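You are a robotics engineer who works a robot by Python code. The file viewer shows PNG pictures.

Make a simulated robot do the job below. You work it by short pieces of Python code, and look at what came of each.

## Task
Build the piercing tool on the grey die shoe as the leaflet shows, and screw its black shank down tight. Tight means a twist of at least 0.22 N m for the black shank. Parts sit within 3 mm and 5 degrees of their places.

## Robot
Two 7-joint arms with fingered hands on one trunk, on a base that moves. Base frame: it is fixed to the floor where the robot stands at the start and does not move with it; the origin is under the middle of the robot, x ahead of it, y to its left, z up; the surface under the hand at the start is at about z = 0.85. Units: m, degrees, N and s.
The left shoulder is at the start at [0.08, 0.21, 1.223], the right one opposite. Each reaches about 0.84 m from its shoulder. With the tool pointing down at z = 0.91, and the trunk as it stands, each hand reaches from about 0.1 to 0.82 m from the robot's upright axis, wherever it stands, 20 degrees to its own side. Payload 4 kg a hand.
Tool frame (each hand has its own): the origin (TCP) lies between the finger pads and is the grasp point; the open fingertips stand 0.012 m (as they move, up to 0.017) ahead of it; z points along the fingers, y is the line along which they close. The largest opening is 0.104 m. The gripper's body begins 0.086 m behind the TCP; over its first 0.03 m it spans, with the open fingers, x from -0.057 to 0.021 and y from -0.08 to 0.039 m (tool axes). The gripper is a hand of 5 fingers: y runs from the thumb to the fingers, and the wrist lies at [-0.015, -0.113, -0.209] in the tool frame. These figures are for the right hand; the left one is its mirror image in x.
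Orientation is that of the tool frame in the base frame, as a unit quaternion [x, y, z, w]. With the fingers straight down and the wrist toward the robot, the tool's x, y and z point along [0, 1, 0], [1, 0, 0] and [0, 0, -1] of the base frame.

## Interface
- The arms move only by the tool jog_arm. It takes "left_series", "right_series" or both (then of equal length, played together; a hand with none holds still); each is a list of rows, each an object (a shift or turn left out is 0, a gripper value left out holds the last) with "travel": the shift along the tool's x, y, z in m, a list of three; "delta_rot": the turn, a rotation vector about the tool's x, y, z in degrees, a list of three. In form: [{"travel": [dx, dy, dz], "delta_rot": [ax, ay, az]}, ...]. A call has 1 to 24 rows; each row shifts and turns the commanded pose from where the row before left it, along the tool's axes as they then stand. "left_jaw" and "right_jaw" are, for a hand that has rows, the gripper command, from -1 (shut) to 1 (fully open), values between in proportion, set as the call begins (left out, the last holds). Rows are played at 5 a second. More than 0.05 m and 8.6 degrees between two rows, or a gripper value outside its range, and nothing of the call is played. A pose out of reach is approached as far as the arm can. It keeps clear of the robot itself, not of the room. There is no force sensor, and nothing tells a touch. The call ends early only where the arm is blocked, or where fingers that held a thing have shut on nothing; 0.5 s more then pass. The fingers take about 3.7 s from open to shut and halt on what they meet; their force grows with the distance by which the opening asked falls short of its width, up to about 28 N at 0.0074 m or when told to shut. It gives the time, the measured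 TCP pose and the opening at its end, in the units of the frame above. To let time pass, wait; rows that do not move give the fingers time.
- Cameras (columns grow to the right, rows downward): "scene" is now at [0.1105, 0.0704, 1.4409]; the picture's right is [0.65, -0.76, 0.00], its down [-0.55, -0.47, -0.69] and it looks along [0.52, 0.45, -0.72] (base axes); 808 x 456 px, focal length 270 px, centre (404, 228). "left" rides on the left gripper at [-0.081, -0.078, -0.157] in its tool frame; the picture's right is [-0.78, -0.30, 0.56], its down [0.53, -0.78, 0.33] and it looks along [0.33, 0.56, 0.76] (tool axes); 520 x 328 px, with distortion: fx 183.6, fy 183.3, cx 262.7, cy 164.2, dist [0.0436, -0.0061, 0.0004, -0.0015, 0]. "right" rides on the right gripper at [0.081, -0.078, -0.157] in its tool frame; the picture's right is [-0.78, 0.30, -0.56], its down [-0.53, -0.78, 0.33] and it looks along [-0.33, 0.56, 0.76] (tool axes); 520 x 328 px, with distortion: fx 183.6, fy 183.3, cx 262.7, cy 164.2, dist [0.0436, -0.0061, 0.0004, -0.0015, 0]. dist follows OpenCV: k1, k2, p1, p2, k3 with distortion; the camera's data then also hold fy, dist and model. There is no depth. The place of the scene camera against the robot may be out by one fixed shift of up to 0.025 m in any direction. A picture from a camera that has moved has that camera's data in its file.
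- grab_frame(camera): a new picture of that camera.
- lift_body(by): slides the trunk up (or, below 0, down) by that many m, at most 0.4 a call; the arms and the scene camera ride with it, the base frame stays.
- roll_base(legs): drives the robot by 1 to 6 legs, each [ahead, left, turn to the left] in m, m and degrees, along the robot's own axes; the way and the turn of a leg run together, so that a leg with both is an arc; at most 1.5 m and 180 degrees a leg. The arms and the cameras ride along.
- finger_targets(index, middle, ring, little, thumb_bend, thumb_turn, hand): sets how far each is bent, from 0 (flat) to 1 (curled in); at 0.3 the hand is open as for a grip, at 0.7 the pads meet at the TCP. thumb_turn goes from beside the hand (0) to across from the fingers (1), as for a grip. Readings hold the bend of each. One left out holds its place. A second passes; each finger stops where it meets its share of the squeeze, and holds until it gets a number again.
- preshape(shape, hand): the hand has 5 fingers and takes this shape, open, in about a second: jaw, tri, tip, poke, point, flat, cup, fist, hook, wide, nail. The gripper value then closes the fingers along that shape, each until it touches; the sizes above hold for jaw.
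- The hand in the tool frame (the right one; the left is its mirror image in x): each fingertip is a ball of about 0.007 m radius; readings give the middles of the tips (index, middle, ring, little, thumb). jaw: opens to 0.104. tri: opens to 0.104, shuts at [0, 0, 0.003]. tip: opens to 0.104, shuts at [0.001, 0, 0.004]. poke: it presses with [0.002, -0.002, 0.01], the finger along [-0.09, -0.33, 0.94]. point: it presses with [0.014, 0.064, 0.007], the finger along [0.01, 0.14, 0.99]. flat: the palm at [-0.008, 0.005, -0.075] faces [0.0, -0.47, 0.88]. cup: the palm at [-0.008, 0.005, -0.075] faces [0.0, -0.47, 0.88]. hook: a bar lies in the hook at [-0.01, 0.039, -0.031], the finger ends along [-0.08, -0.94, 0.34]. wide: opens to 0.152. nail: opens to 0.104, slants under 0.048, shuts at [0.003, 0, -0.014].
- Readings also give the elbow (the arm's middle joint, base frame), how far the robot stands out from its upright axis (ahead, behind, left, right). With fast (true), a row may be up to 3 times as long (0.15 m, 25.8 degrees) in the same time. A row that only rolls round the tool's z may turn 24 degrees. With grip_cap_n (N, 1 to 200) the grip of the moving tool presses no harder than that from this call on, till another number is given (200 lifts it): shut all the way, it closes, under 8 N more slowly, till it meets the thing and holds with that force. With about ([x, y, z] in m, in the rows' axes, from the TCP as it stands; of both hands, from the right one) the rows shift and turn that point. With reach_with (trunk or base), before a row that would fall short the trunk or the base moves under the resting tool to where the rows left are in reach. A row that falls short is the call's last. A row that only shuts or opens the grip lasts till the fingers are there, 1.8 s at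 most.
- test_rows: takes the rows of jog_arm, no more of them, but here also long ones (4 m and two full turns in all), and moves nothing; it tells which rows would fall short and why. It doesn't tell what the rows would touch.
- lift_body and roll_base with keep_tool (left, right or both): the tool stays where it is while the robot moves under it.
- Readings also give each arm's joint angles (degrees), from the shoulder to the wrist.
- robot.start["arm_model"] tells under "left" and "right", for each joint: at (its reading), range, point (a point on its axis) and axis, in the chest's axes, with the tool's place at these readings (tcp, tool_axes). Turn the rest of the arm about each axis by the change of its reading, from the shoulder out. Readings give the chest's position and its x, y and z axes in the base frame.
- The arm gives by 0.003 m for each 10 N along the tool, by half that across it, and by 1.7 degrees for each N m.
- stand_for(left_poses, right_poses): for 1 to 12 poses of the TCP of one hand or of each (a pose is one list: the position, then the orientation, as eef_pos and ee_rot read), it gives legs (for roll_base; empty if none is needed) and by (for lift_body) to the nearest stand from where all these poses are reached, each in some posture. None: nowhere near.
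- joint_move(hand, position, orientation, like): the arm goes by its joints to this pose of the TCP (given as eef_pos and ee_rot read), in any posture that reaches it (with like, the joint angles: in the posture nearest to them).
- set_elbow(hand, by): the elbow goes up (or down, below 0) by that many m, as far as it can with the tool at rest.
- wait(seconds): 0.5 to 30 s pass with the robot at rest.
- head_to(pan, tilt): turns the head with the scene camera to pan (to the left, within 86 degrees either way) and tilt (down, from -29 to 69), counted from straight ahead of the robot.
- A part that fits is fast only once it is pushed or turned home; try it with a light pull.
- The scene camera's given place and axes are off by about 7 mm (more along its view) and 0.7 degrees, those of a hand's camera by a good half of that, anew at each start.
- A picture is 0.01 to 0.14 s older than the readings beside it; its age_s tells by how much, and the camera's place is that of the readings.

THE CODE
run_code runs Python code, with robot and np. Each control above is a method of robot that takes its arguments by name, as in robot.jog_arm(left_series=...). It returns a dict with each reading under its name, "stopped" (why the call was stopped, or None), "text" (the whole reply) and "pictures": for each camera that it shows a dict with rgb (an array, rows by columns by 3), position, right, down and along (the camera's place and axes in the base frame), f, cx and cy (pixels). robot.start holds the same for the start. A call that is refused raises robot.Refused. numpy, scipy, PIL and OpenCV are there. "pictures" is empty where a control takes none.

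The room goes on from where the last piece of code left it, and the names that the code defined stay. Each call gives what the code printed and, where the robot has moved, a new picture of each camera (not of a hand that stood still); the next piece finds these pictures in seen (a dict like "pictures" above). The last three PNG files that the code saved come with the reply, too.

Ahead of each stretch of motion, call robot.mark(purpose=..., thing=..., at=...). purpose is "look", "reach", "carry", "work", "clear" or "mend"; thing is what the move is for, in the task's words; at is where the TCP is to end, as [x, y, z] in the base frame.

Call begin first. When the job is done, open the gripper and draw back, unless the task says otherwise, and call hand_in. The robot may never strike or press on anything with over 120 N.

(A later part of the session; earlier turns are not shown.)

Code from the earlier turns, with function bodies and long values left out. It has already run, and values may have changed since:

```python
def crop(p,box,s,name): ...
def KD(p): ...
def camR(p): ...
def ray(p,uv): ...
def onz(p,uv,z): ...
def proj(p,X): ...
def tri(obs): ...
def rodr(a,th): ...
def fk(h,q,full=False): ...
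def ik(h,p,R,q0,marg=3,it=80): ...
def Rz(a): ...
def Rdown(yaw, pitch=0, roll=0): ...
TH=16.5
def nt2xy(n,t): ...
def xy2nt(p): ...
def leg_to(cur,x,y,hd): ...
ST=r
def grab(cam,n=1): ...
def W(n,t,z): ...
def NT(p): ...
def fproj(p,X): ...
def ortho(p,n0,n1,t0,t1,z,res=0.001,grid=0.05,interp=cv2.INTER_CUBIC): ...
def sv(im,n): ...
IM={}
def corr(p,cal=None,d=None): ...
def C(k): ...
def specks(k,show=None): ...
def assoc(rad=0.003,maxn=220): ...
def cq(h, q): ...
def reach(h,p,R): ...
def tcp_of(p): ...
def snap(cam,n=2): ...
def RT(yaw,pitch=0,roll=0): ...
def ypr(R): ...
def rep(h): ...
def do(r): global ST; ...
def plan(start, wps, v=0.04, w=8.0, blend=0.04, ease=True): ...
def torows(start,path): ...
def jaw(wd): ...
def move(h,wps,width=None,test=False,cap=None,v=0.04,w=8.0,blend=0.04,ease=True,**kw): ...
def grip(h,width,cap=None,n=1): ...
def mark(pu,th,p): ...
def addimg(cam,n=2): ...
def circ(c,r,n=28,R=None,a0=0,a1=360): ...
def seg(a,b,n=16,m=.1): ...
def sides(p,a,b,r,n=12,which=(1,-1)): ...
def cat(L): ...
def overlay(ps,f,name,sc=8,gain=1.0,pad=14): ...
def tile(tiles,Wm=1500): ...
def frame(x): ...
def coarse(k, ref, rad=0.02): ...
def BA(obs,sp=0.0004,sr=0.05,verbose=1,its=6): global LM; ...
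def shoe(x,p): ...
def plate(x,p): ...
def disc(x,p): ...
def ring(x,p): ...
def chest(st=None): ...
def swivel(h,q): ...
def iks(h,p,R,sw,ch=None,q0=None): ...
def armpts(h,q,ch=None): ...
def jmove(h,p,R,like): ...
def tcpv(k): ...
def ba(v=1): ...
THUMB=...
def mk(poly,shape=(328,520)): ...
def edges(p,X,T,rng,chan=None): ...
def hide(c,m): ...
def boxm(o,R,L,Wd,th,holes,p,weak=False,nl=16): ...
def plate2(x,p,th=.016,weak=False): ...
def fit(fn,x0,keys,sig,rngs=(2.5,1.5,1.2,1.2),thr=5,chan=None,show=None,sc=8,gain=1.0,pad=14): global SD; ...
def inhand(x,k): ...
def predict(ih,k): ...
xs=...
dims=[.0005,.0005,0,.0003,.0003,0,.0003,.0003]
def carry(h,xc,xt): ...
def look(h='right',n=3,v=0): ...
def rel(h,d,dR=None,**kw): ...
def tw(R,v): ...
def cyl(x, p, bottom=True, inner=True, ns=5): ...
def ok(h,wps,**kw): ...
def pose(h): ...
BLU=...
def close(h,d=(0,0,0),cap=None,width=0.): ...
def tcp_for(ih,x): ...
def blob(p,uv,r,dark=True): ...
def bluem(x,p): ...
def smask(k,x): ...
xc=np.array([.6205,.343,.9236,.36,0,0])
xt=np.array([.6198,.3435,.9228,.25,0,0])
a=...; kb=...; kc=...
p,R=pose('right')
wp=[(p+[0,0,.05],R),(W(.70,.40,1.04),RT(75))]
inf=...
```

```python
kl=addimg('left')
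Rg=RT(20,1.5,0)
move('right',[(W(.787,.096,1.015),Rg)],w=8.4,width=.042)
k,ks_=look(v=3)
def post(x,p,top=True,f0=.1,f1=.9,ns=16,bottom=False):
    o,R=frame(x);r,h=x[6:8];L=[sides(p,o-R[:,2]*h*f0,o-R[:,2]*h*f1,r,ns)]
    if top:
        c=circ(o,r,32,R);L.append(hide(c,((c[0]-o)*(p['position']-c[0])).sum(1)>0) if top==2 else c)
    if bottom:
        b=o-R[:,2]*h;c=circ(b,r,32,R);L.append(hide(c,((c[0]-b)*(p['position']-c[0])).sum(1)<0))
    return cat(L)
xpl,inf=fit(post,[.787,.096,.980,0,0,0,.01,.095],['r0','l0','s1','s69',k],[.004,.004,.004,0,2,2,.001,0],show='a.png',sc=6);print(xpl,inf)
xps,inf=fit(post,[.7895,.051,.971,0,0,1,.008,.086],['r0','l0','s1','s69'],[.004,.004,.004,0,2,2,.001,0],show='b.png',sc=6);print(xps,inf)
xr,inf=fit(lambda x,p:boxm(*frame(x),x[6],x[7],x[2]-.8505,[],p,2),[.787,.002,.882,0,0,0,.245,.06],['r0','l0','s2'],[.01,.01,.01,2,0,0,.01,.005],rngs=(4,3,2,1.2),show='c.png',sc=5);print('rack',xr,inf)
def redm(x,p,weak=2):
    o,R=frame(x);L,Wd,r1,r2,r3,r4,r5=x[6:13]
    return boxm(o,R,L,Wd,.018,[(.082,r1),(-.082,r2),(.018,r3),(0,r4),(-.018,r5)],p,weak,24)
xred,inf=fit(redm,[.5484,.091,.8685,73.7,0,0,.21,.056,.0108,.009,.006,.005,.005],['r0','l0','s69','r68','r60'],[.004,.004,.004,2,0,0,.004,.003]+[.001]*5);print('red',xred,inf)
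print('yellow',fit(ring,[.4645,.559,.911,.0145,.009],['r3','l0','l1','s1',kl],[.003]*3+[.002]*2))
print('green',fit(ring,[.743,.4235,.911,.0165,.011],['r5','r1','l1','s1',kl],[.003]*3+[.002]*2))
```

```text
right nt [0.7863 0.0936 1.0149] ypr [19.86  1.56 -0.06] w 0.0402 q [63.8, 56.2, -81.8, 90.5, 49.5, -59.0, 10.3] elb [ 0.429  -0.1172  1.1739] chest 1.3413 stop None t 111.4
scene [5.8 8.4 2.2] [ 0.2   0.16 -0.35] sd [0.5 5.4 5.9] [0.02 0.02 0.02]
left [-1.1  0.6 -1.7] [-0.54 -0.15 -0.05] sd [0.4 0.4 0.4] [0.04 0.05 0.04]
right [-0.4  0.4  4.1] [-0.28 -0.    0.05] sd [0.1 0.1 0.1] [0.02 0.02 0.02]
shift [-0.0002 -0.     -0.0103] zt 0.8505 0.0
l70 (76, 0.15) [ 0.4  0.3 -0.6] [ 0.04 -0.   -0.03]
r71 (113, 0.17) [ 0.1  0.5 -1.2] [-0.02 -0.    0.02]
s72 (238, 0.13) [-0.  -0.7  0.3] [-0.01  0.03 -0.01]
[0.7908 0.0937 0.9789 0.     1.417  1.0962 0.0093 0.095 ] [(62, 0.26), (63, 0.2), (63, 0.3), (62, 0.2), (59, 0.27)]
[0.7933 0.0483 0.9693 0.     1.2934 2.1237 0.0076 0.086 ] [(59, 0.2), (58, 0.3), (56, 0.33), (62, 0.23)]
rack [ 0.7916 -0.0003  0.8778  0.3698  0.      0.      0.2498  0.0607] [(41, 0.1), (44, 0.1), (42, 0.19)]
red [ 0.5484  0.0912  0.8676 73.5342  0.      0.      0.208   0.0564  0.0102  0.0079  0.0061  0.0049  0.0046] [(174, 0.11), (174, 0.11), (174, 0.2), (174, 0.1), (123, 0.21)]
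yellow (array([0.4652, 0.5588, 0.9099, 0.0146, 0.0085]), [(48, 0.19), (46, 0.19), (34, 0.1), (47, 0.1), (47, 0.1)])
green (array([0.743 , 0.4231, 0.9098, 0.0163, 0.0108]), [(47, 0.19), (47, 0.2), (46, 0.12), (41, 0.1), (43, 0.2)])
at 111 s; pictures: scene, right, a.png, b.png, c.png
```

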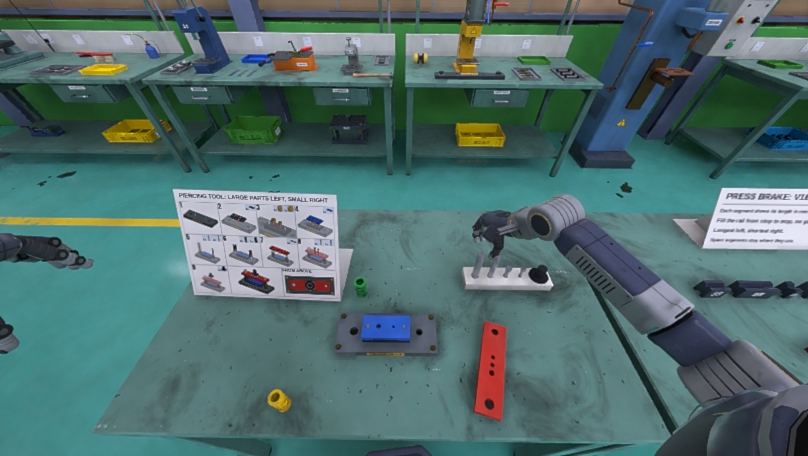

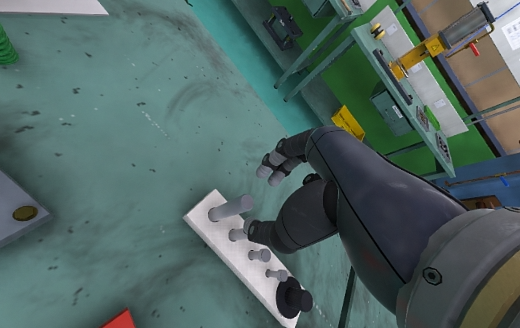

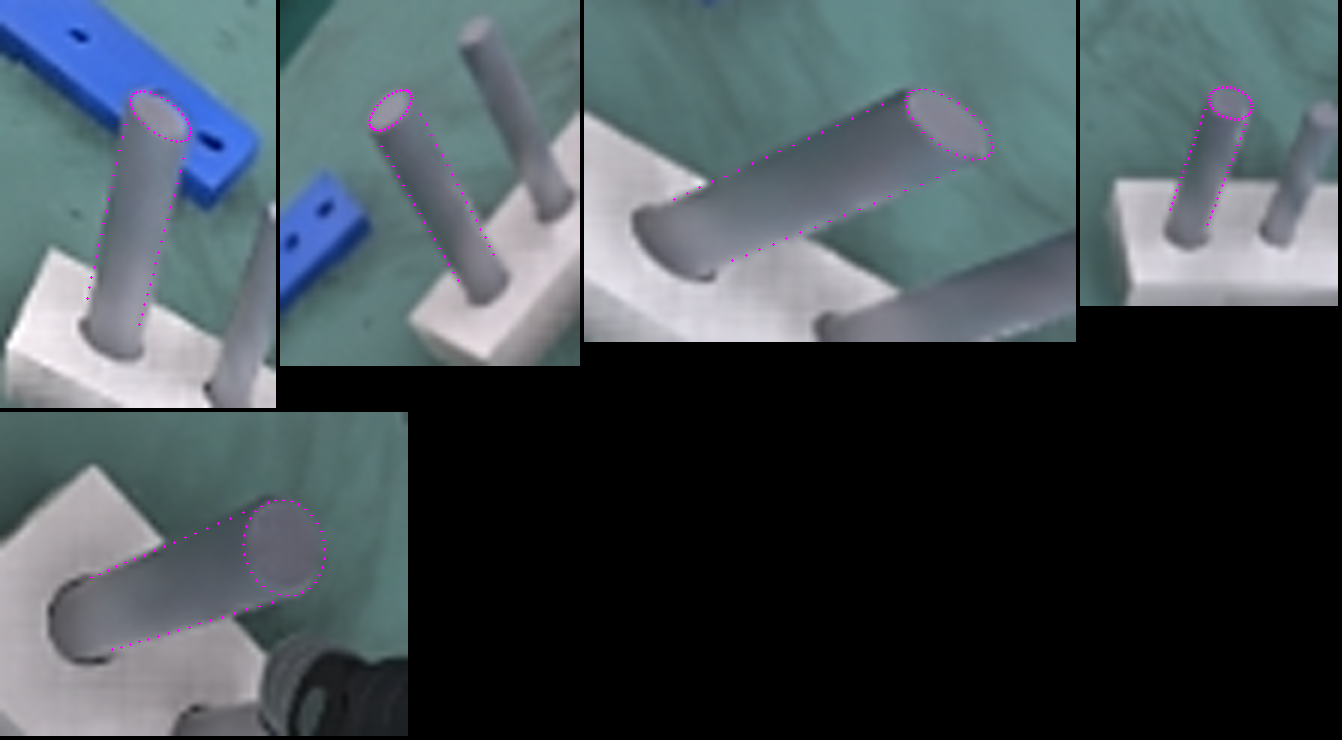

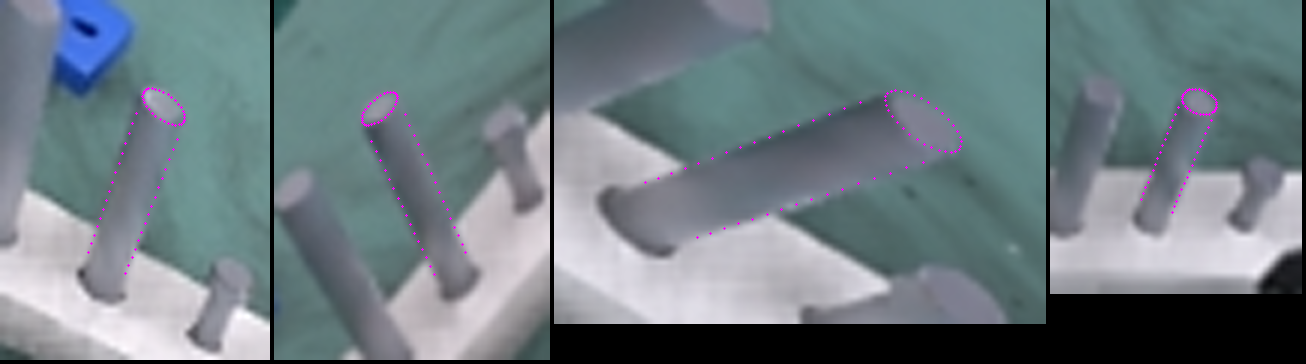

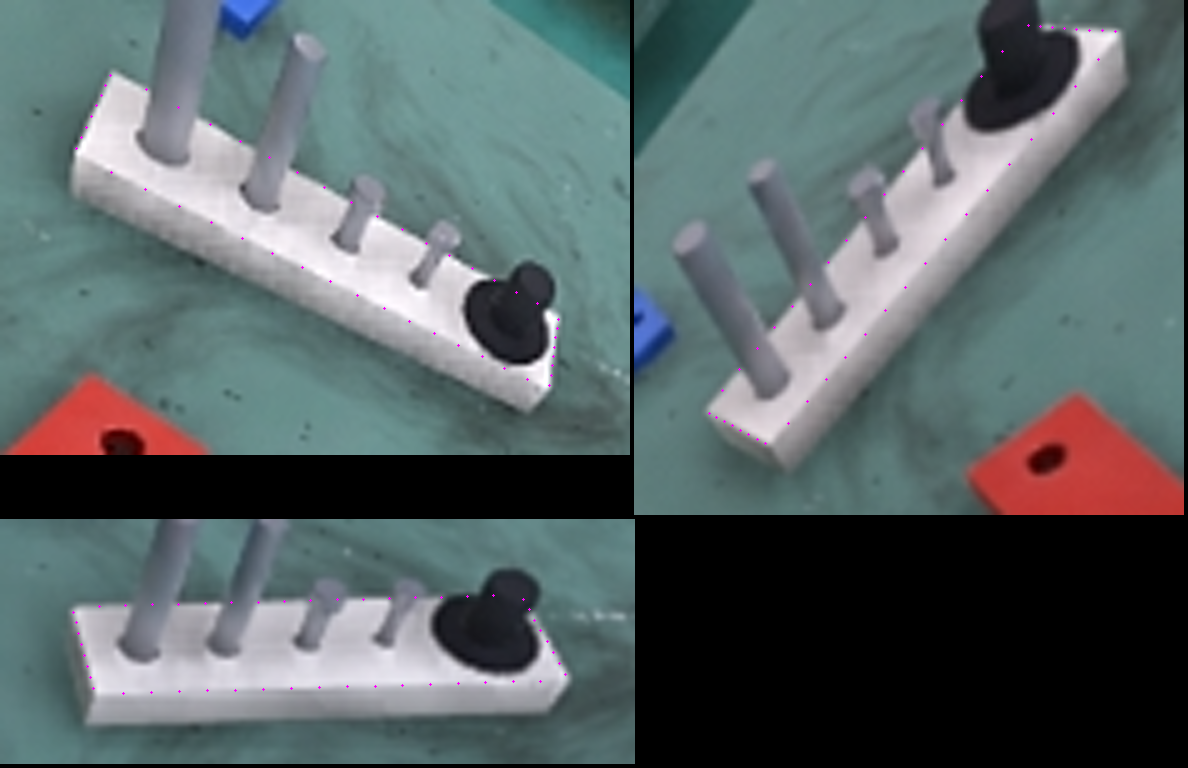

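```python
def post2(x,p,f0=.1,f1=.9,ns=16,top=True,bottom=False):
    o,R=frame(x);r,h,rt=x[6:9];L=[sides(p,o-R[:,2]*h*f0,o-R[:,2]*h*f1,r,ns)]
    if top:
        c=circ(o,rt,32,R);L.append(hide(c,((c[0]-o)*(p['position']-c[0])).sum(1)>0) if top==2 else c)
    if bottom:
        b=o-R[:,2]*h;c=circ(b,r,32,R);L.append(hide(c,((c[0]-b)*(p['position']-c[0])).sum(1)<0))
    return cat(L)
xpl,inf=fit(post2,np.r_[xpl,.009],['r0','l0','s1','s69','r71','r24'],[.004,.004,.004,0,2,2,.001,0,.001]);print(xpl,inf)
xps,inf=fit(post2,np.r_[xps,.007],['r0','l0','s1','s69','s2'],[.004,.004,.004,0,2,2,.001,0,.001]);print(xps,inf)
o,R=frame(xpl);g=o-R[:,2]*.011
move('right',[(g+[0,0,.028],Rg),(g,Rg)],v=.012,blend=.01)
k0,ks_=look()
a0,inf=fit(lambda x,p:post2(x,p,.05,.9),xpl,[k0],[.004,.004,0,0,1,1,0,0,0]);p,R=tcpv(k0);d=R.T@(W(*a0[:3])-p);print(a0,inf,d)
if np.abs(d[:2]).max()<.004 and inf[0][0]>40:
    close('right',(d[0],d[1]-.0003,0),cap=15)
    k1,ks_=look()
    a1,inf=fit(lambda x,p:post2(x,p,.3,.9),a0,[k1,ks_],[.004,.004,0,0,2,2,0,0,0],show='a.png',sc=10,pad=20);print(a1,inf,inhand(a1,k1)[0])
```

```text
[0.7907 0.0943 0.9793 0.     0.1298 0.0238 0.0099 0.095  0.0086] [(64, 0.11), (61, 0.1), (61, 0.11), (61, 0.1), (59, 0.2), (26, 0.19)]
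[ 0.7909  0.0493  0.9713  0.     -0.009  -0.6449  0.008   0.086   0.0065] [(64, 0.11), (57, 0.11), (60, 0.19), (61, 0.19), (62, 0.1)]
right nt [0.79   0.0959 0.9682] ypr [19.78  1.56 -0.04] w 0.0402 q [63.4, 52.2, -85.0, 85.1, 46.6, -52.6, 8.3] elb [ 0.4209 -0.1085  1.1565] chest 1.3428 stop None t 113.3
[ 0.7909  0.0946  0.9793  0.     -0.4349 -1.0898  0.0099  0.095   0.0086] [(59, 0.11)] [-0.0009  0.0004 -0.0109]
right nt [0.79   0.096  0.9681] ypr [19.85  1.54 -0.1 ] w 0.0108 q [63.4, 52.2, -85.0, 85.1, 46.6, -52.6, 8.3] elb [ 0.4209 -0.1085  1.1565] chest 1.3428 stop None t 115.2
[[0.0088, 0.0101, 0.0037], [-0.0101, 0.0115, 0.0037], [-0.025, -0.0072, -0.0601], [-0.0361, -0.0075, -0.0655], [0.0013, -0.0141, 0.0027]] [0.68, 0.66, 0.98, 0.99, 0.65, 1.0]
[ 0.7918  0.0939  0.9793  0.     -0.2121 -1.1497  0.0099  0.095   0.0086] [(56, 0.11), (38, 0.2)] [-0.002   0.001  -0.0109]
at 115 s; pictures: scene, right, a.png
```

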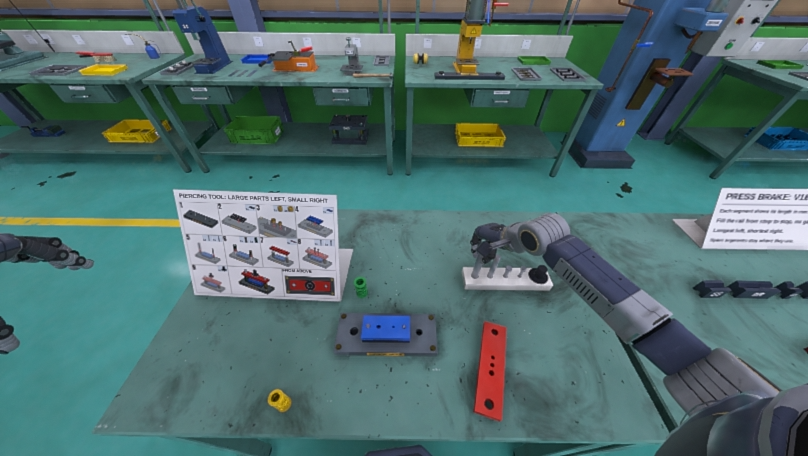

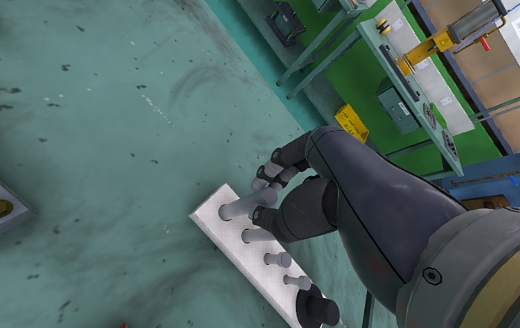

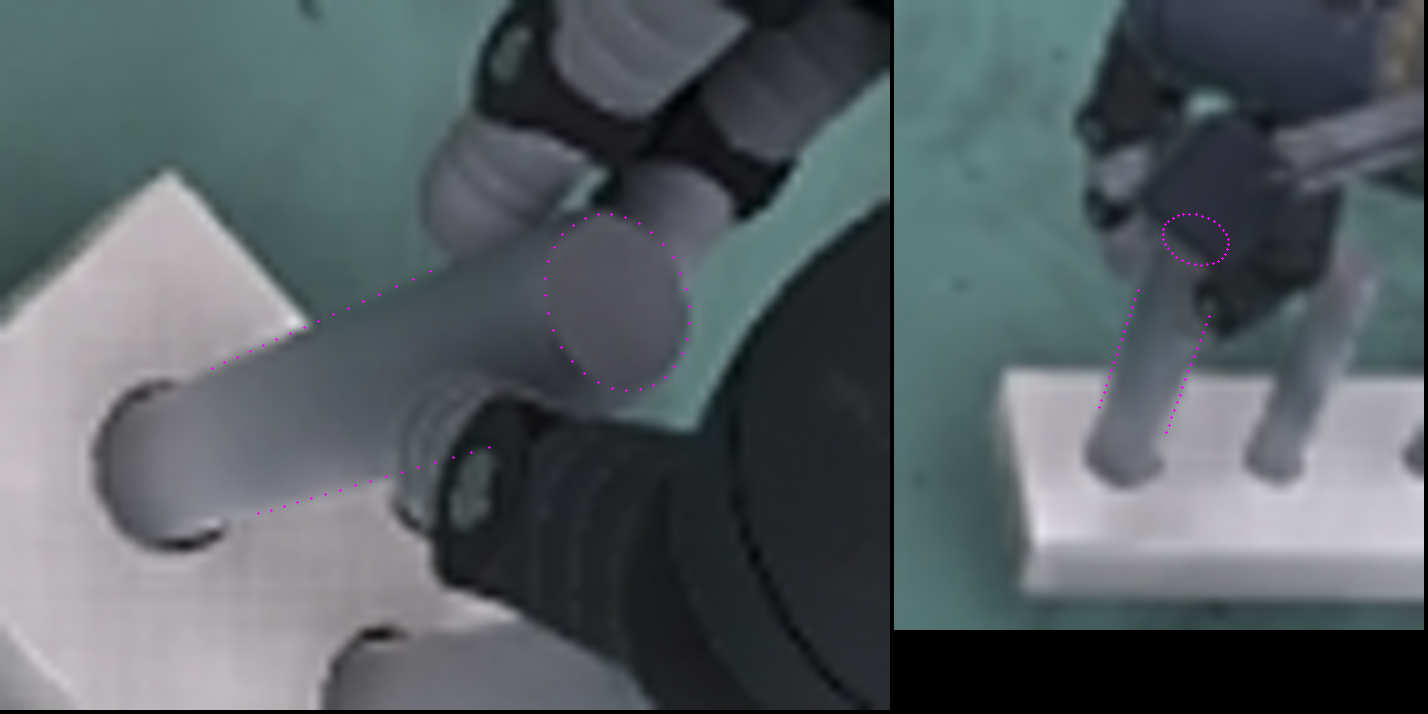

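```python
SH=np.array([.6198,.3435,.8754,.25,0,0]);so,sR=frame(SH)
HL=so+sR@[0,.082,0];HR=so+sR@[0,-.082,0];print(NT(HL),NT(HR))
mark('carry','large guide post',HL+[0,0,.095])
p,R=pose('right')
move('right',[(p+[0,0,.04],R)],v=.01)
ka=addimg('right')
wp=[(p+[0,0,.075],R),(HL+[0,0,.168],RT(105,1.5)),(HL+[0,0,.152],RT(105,1.5))]
if ST['right_grip_width']>.006 and ok('right',wp,w=8.4,v=.035,blend=.03):
    move('right',wp,w=8.4,v=.035,blend=.03)
    kl=addimg('left',3);kb,kc=look(v=3)
    x0=np.r_[predict(inhand(a1,k1),kb),.0099,.125,.0086];x0[3]=0;print('pred',x0)
    overlay([kb,kc,kl],lambda p:post2(x0,p,.1,1,bottom=True)[0],'a.png',sc=9,pad=14,gain=1.4)
```

```text
[0.6194 0.4255 0.8754] [0.6202 0.2615 0.8754]
right nt [0.7908 0.0973 1.0081] ypr [19.91  1.48 -0.14] w 0.0099 q [62.9, 56.5, -82.5, 89.1, 49.4, -57.7, 10.8] elb [ 0.4286 -0.1202  1.1765] chest 1.342 stop None t 116.6
right nt [0.6157 0.4218 1.0306] ypr [105.28   1.99   0.31] w 0.0098 q [18.6, 62.4, -80.6, 82.8, 86.7, -64.7, -42.6] elb [0.561  0.0231 1.2007] chest 1.3431 stop None t 119.9
scene [5.8 6.6 0.1] [ 0.19  0.17 -0.35] sd [0.5 4.9 5.3] [0.02 0.02 0.02]
left [-1.   0.7 -1.3] [-0.52 -0.15 -0.06] sd [0.4 0.4 0.4] [0.04 0.05 0.04]
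right [-0.4  0.5  4.2] [-0.27 -0.01  0.04] sd [0.1 0.1 0.1] [0.02 0.02 0.02]
shift [-0.     -0.0001 -0.0132] zt 0.8505 0.0
l78 (79, 0.11) [ 0.3  0.2 -0.5] [ 0.03 -0.01 -0.01]
r79 (71, 0.18) [ 0.2  0.9 -1.1] [-0.02 -0.03  0.03]
s80 (165, 0.12) [-0.1 -0.4  0.3] [-0.02  0.02 -0.  ]
pred [0.6179 0.4238 1.0407 0.     1.4123 0.2176 0.0099 0.125  0.0086]
at 120 s; pictures: scene, right, a.png
```

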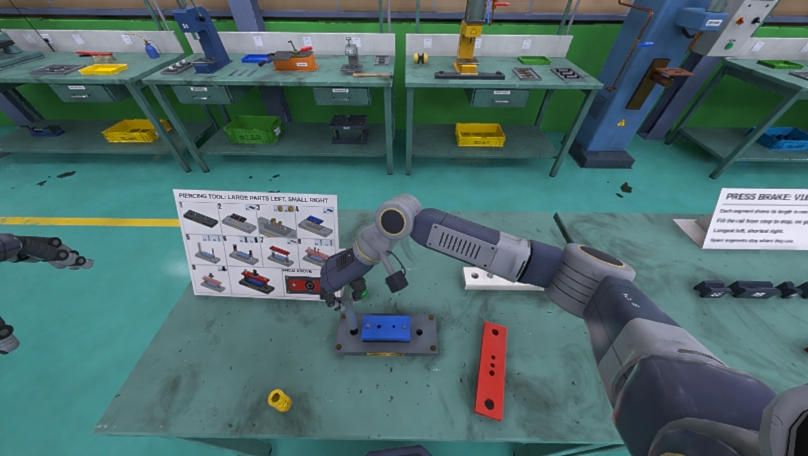

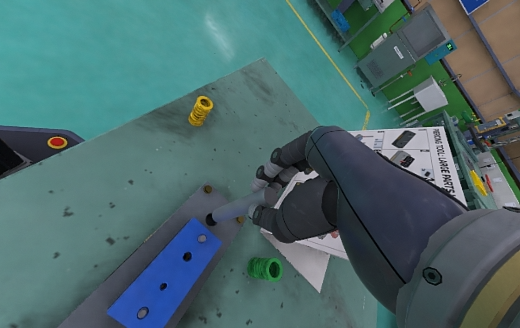

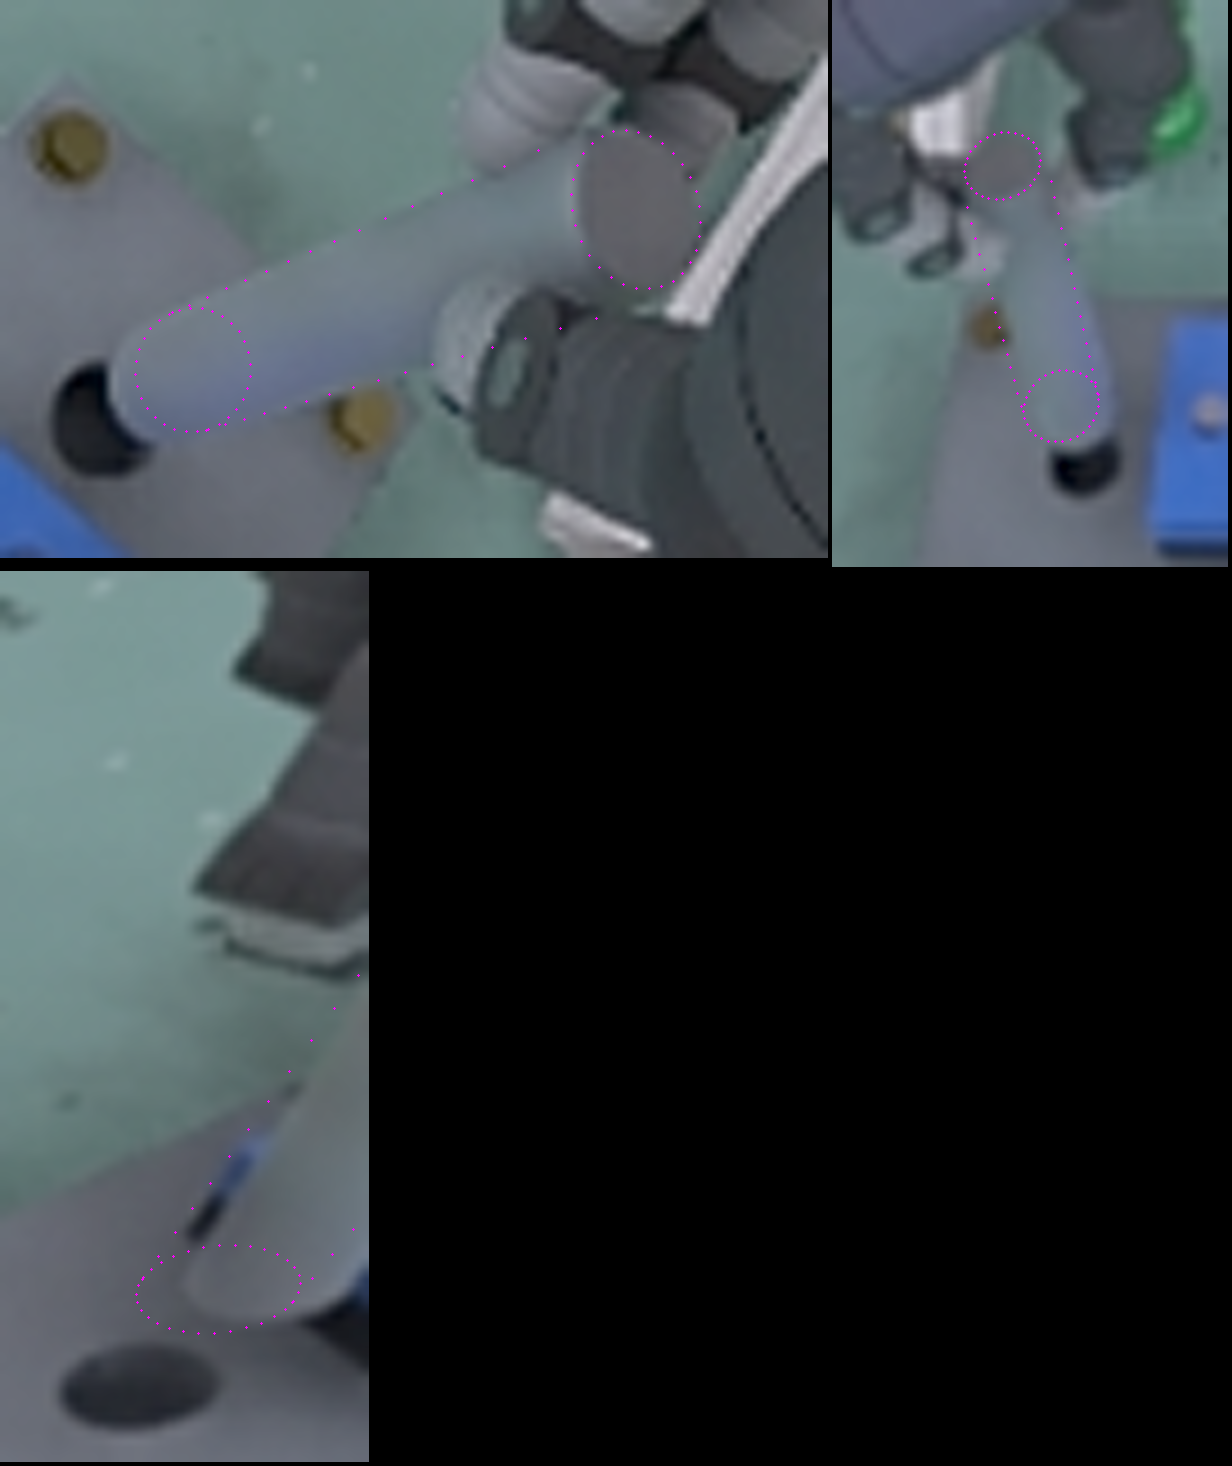

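```python
TMP=mk([[(246,210),(251,204),(258,203),(264,206),(277,208),(277,240),(244,240)],[(248,180),(262,180),(262,190),(256,193),(250,193)]])
IM[kb]['mask']=TMP
fp=lambda x,p:post2(x,p,.25,.97,20,top=(p['cam']!='left'),bottom=True)
x1=x0.copy();x1[4]-=2
a,inf=fit(fp,x1,[kb,kc,kl],[.003,.003,.002,0,3,3,.0002,.005,.0003],rngs=(3,2,1.5,1.2,1.2),thr=3,show='a.png',sc=9,gain=1.4);print(a,inf,SD)
def foot(x): o,R=frame(x);return NT(o-R[:,2]*x[7])
print(foot(a))
for ks in([kb,kc],[kb,kl]):
    b,inf=fit(fp,a,ks,[.003,.003,.002,0,3,3,.0002,.005,.0003],rngs=(1.5,1.2,1.2),thr=3);print(b,inf,foot(b))
print(fit(disc,[*NT(HL),.0105],[kl,'s72','r5'],[.002]*3+[.0005]))
```

```text
[ 0.6181  0.424   1.0412  0.     -1.0202  1.507   0.0101  0.1232  0.009 ] [(73, 0.11), (80, 0.2), (30, 0.1)] [0.0002 0.0003 0.0005 0.     0.1754 0.1278 0.0001 0.0005 0.0001]
[0.6148 0.4218 0.9181]
[ 0.6176  0.4232  1.0426  0.     -0.6242  1.3371  0.01    0.1246  0.0089] [(72, 0.1), (81, 0.2)] [0.6147 0.4218 0.9181]
[ 0.6181  0.4242  1.0411  0.     -1.0265  1.5279  0.0101  0.123   0.009 ] [(72, 0.1), (30, 0.11)] [0.6149 0.422  0.9182]
(array([0.6192, 0.4256, 0.8757, 0.0105]), [(24, 0.1), (24, 0.2), (24, 0.2)])
at 120 s; pictures: a.png
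```

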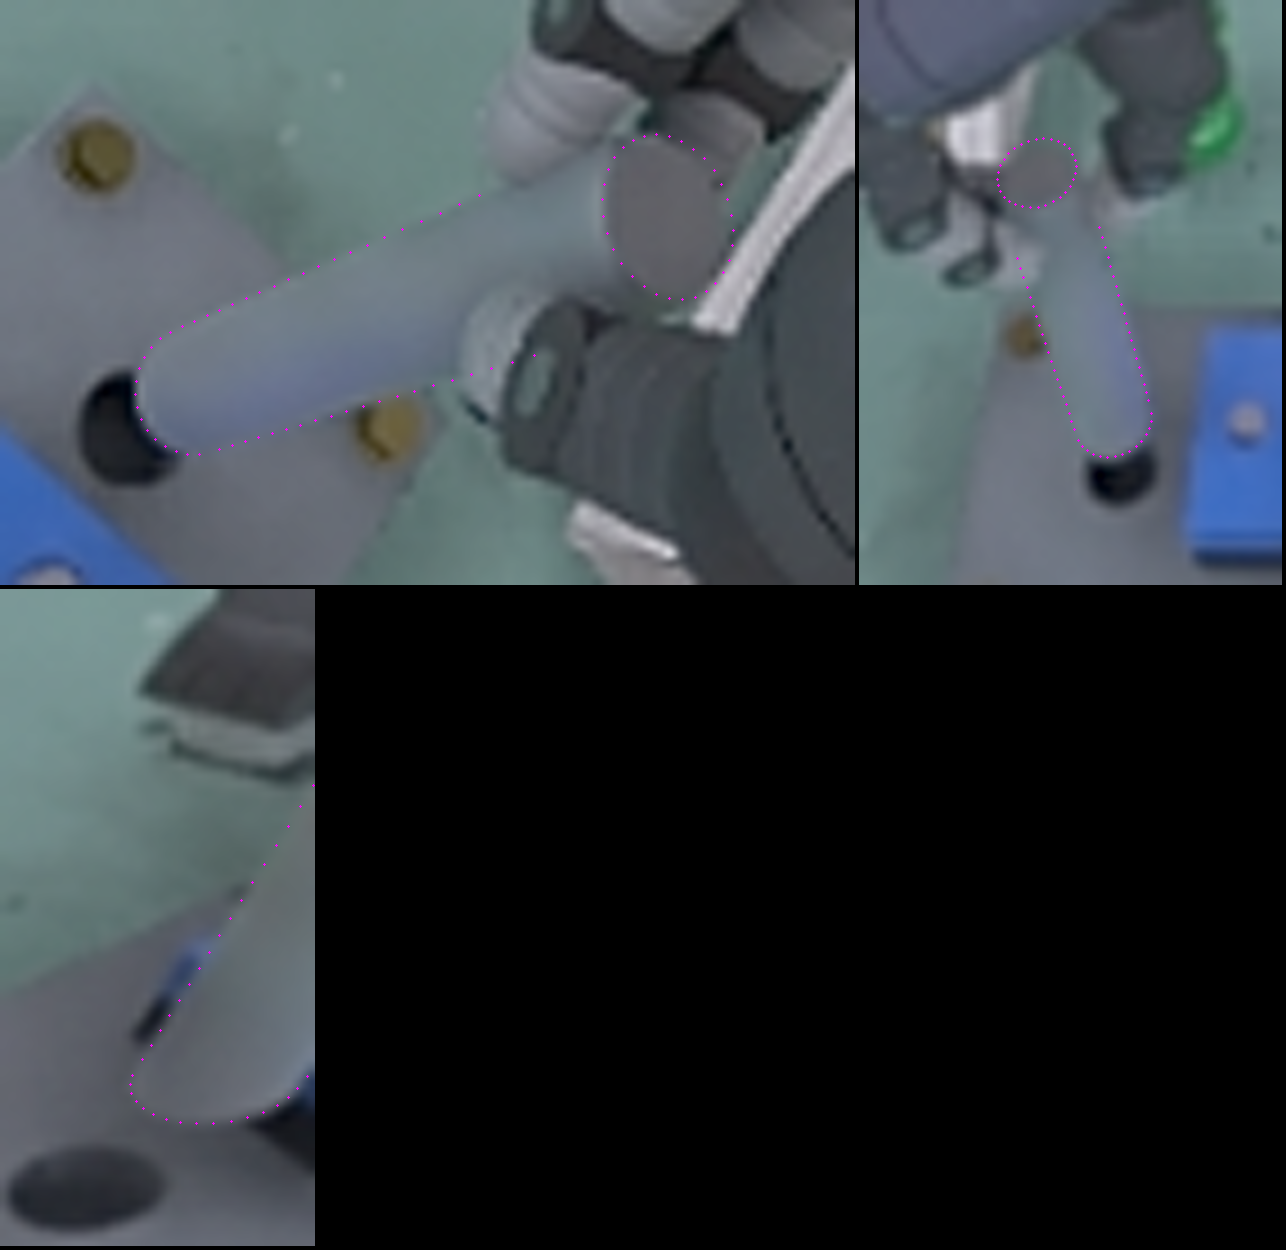

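```python
xt=np.r_[.6193,.4255,.8805+a[7],0,0,0,a[6:]]
move('right',[carry('right',a,xt)],v=.012)
kl=addimg('left',3);kb,kc=look();IM[kb]['mask']=TMP
a,inf=fit(fp,xt,[kb,kc,kl],[.003,.003,.002,0,3,3,0,0,.0003],rngs=(2.5,1.5,1.2,1.2),thr=3,show='a.png',sc=9,gain=1.4);print(a,inf,foot(a))
```

```text
right nt [0.6186 0.4272 0.9921] ypr [105.31   2.37  -1.54] w 0.0098 q [18.7, 58.5, -83.5, 80.2, 84.1, -59.8, -46.6] elb [0.5494 0.0251 1.1849] chest 1.3438 stop None t 121.7
[ 0.6199  0.4277  1.0036  0.      0.0383 -0.0674  0.0101  0.1232  0.0085] [(78, 0.11), (82, 0.1), (42, 0.15)] [0.6201 0.4277 0.8805]
at 122 s; pictures: scene, right, a.png
```

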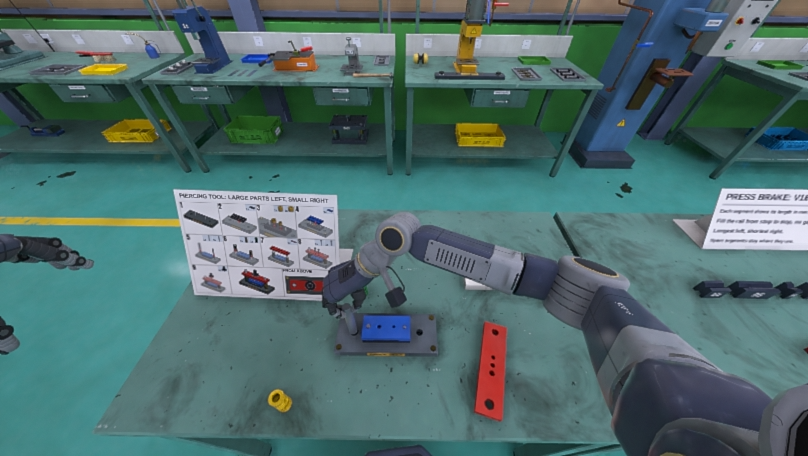

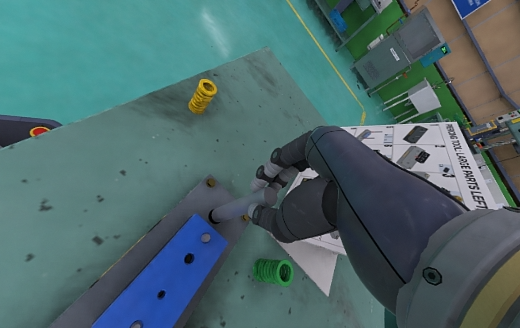

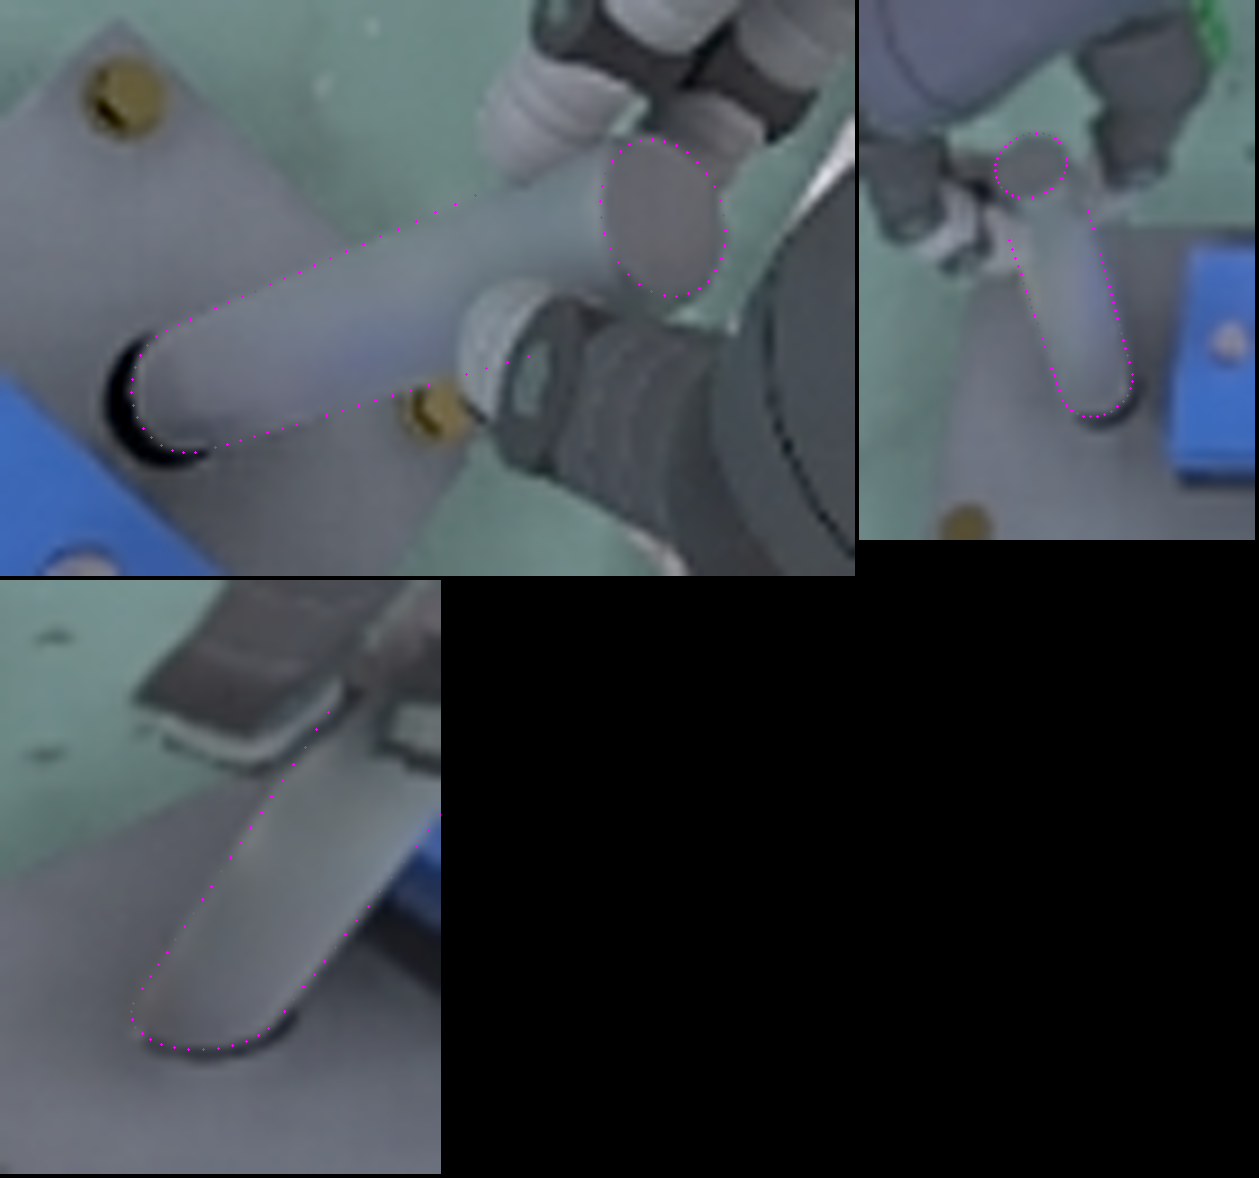

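```python
xt=np.r_[.6193,.4255,.8795+a[7],0,a[4],a[5],a[6:]]
p,R=carry('right',a,xt)
move('right',[(p,R),(p-[0,0,.009],R)],v=.002,blend=.0003,ease=False)
xt[2]-=.009
def postin(x,p,zs=.8754,top=True):
    return post2(x,p,.25,min(.97,(x[2]-zs-.003)/x[7]),20,top=top and (p['cam']!='left'))
kl=addimg('left',3);kb,kc=look();IM[kb]['mask']=TMP
a,inf=fit(postin,xt,[kb,kc,kl],[.003,.003,.003,0,3,3,0,0,.0003],rngs=(2.5,1.5,1.2,1.2),thr=3);print(a,inf,foot(a),xt[2],inhand(a,kb)[0])
if abs(a[2]-xt[2])<.0018:
    rel('right',[0,0,-.016],v=.003)
    xt[2]-=.016
    kl=addimg('left',3);kb,kc=look();IM[kb]['mask']=TMP
    a,inf=fit(postin,xt,[kb,kc,kl],[.003,.003,.003,0,3,3,0,0,.0003],rngs=(3,1.5,1.2,1.2),thr=3,show='a.png',sc=9,gain=1.4);print(a,inf,foot(a),xt[2],inhand(a,kb)[0])
```

```text
right nt [0.6199 0.4226 0.9819] ypr [105.29   2.42  -1.52] w 0.0098 q [19.5, 57.2, -83.9, 79.7, 83.7, -59.4, -48.1] elb [0.5493 0.026  1.181 ] chest 1.3438 stop None t 123.4
[0.621  0.4232 0.9933 0.     0.9624 0.7356 0.0101 0.1232 0.0084] [(63, 0.11), (67, 0.2), (30, 0.19)] [0.6194 0.4253 0.8702] 0.9936677857114259 [-0.0018  0.0005 -0.0108]
right nt [0.6195 0.4237 0.9683] ypr [105.32   2.43  -1.59] w 0.01 q [19.2, 55.7, -84.3, 78.0, 83.1, -58.4, -49.8] elb [0.5459 0.0272 1.1697] chest 1.3438 stop None t 124.9
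[0.6208 0.424  0.9795 0.     0.7983 0.7685 0.0101 0.1232 0.0084] [(62, 0.11), (61, 0.21), (34, 0.11)] [0.6192 0.4257 0.8564] 0.9776677857114259 [-0.0017  0.0003 -0.0113]
at 125 s; pictures: scene, right, a.png
```

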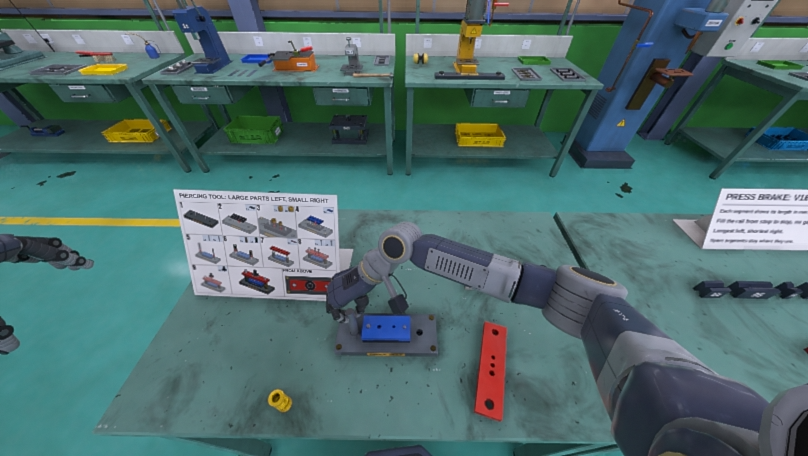

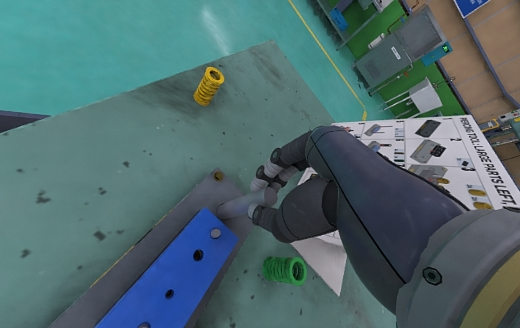

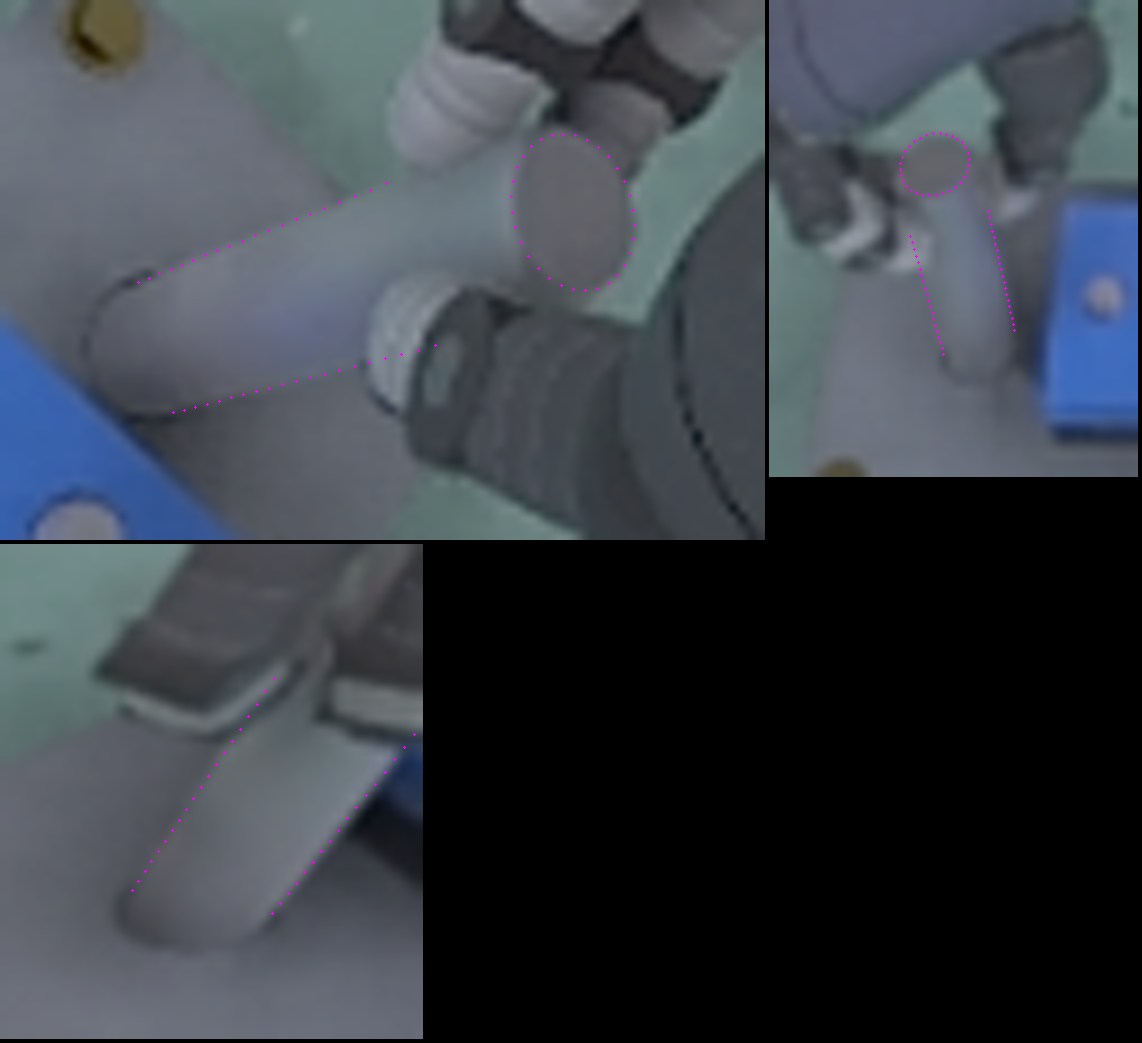

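```python
mark('work','large guide post',HL+[0,0,.092])
rel('right',[-.0012,.0013,-.004],v=.0015)
kl=addimg('left',3);kb,kc=look();IM[kb]['mask']=TMP
a,inf=fit(postin,a,[kb,kc,kl],[.003,.003,.003,0,3,3,0,0,.0003],rngs=(3,1.5,1.2,1.2),thr=3,show='a.png',sc=9,gain=1.4);print(a,inf,foot(a),inhand(a,kb)[0],ST['right_fingertips'])
```

```text
right nt [0.6175 0.4256 0.9661] ypr [105.34   2.52  -1.63] w 0.0101 q [19.0, 55.4, -84.3, 77.9, 82.9, -58.1, -49.8] elb [0.543  0.0289 1.1717] chest 1.3432 stop None t 125.8
[ 0.619   0.4252  0.9791  0.      0.2817 -0.0801  0.0101  0.1232  0.0085] [(65, 0.11), (66, 0.15), (35, 0.18)] [0.6192 0.4258 0.856 ] [-0.0015  0.0004 -0.0123] [[0.0094, 0.0091, 0.0028], [-0.0091, 0.0121, 0.0044], [-0.0246, -0.0039, -0.0637], [-0.0377, -0.0051, -0.0695], [0.0012, -0.0141, 0.004]]
at 126 s; pictures: scene, a.png
```

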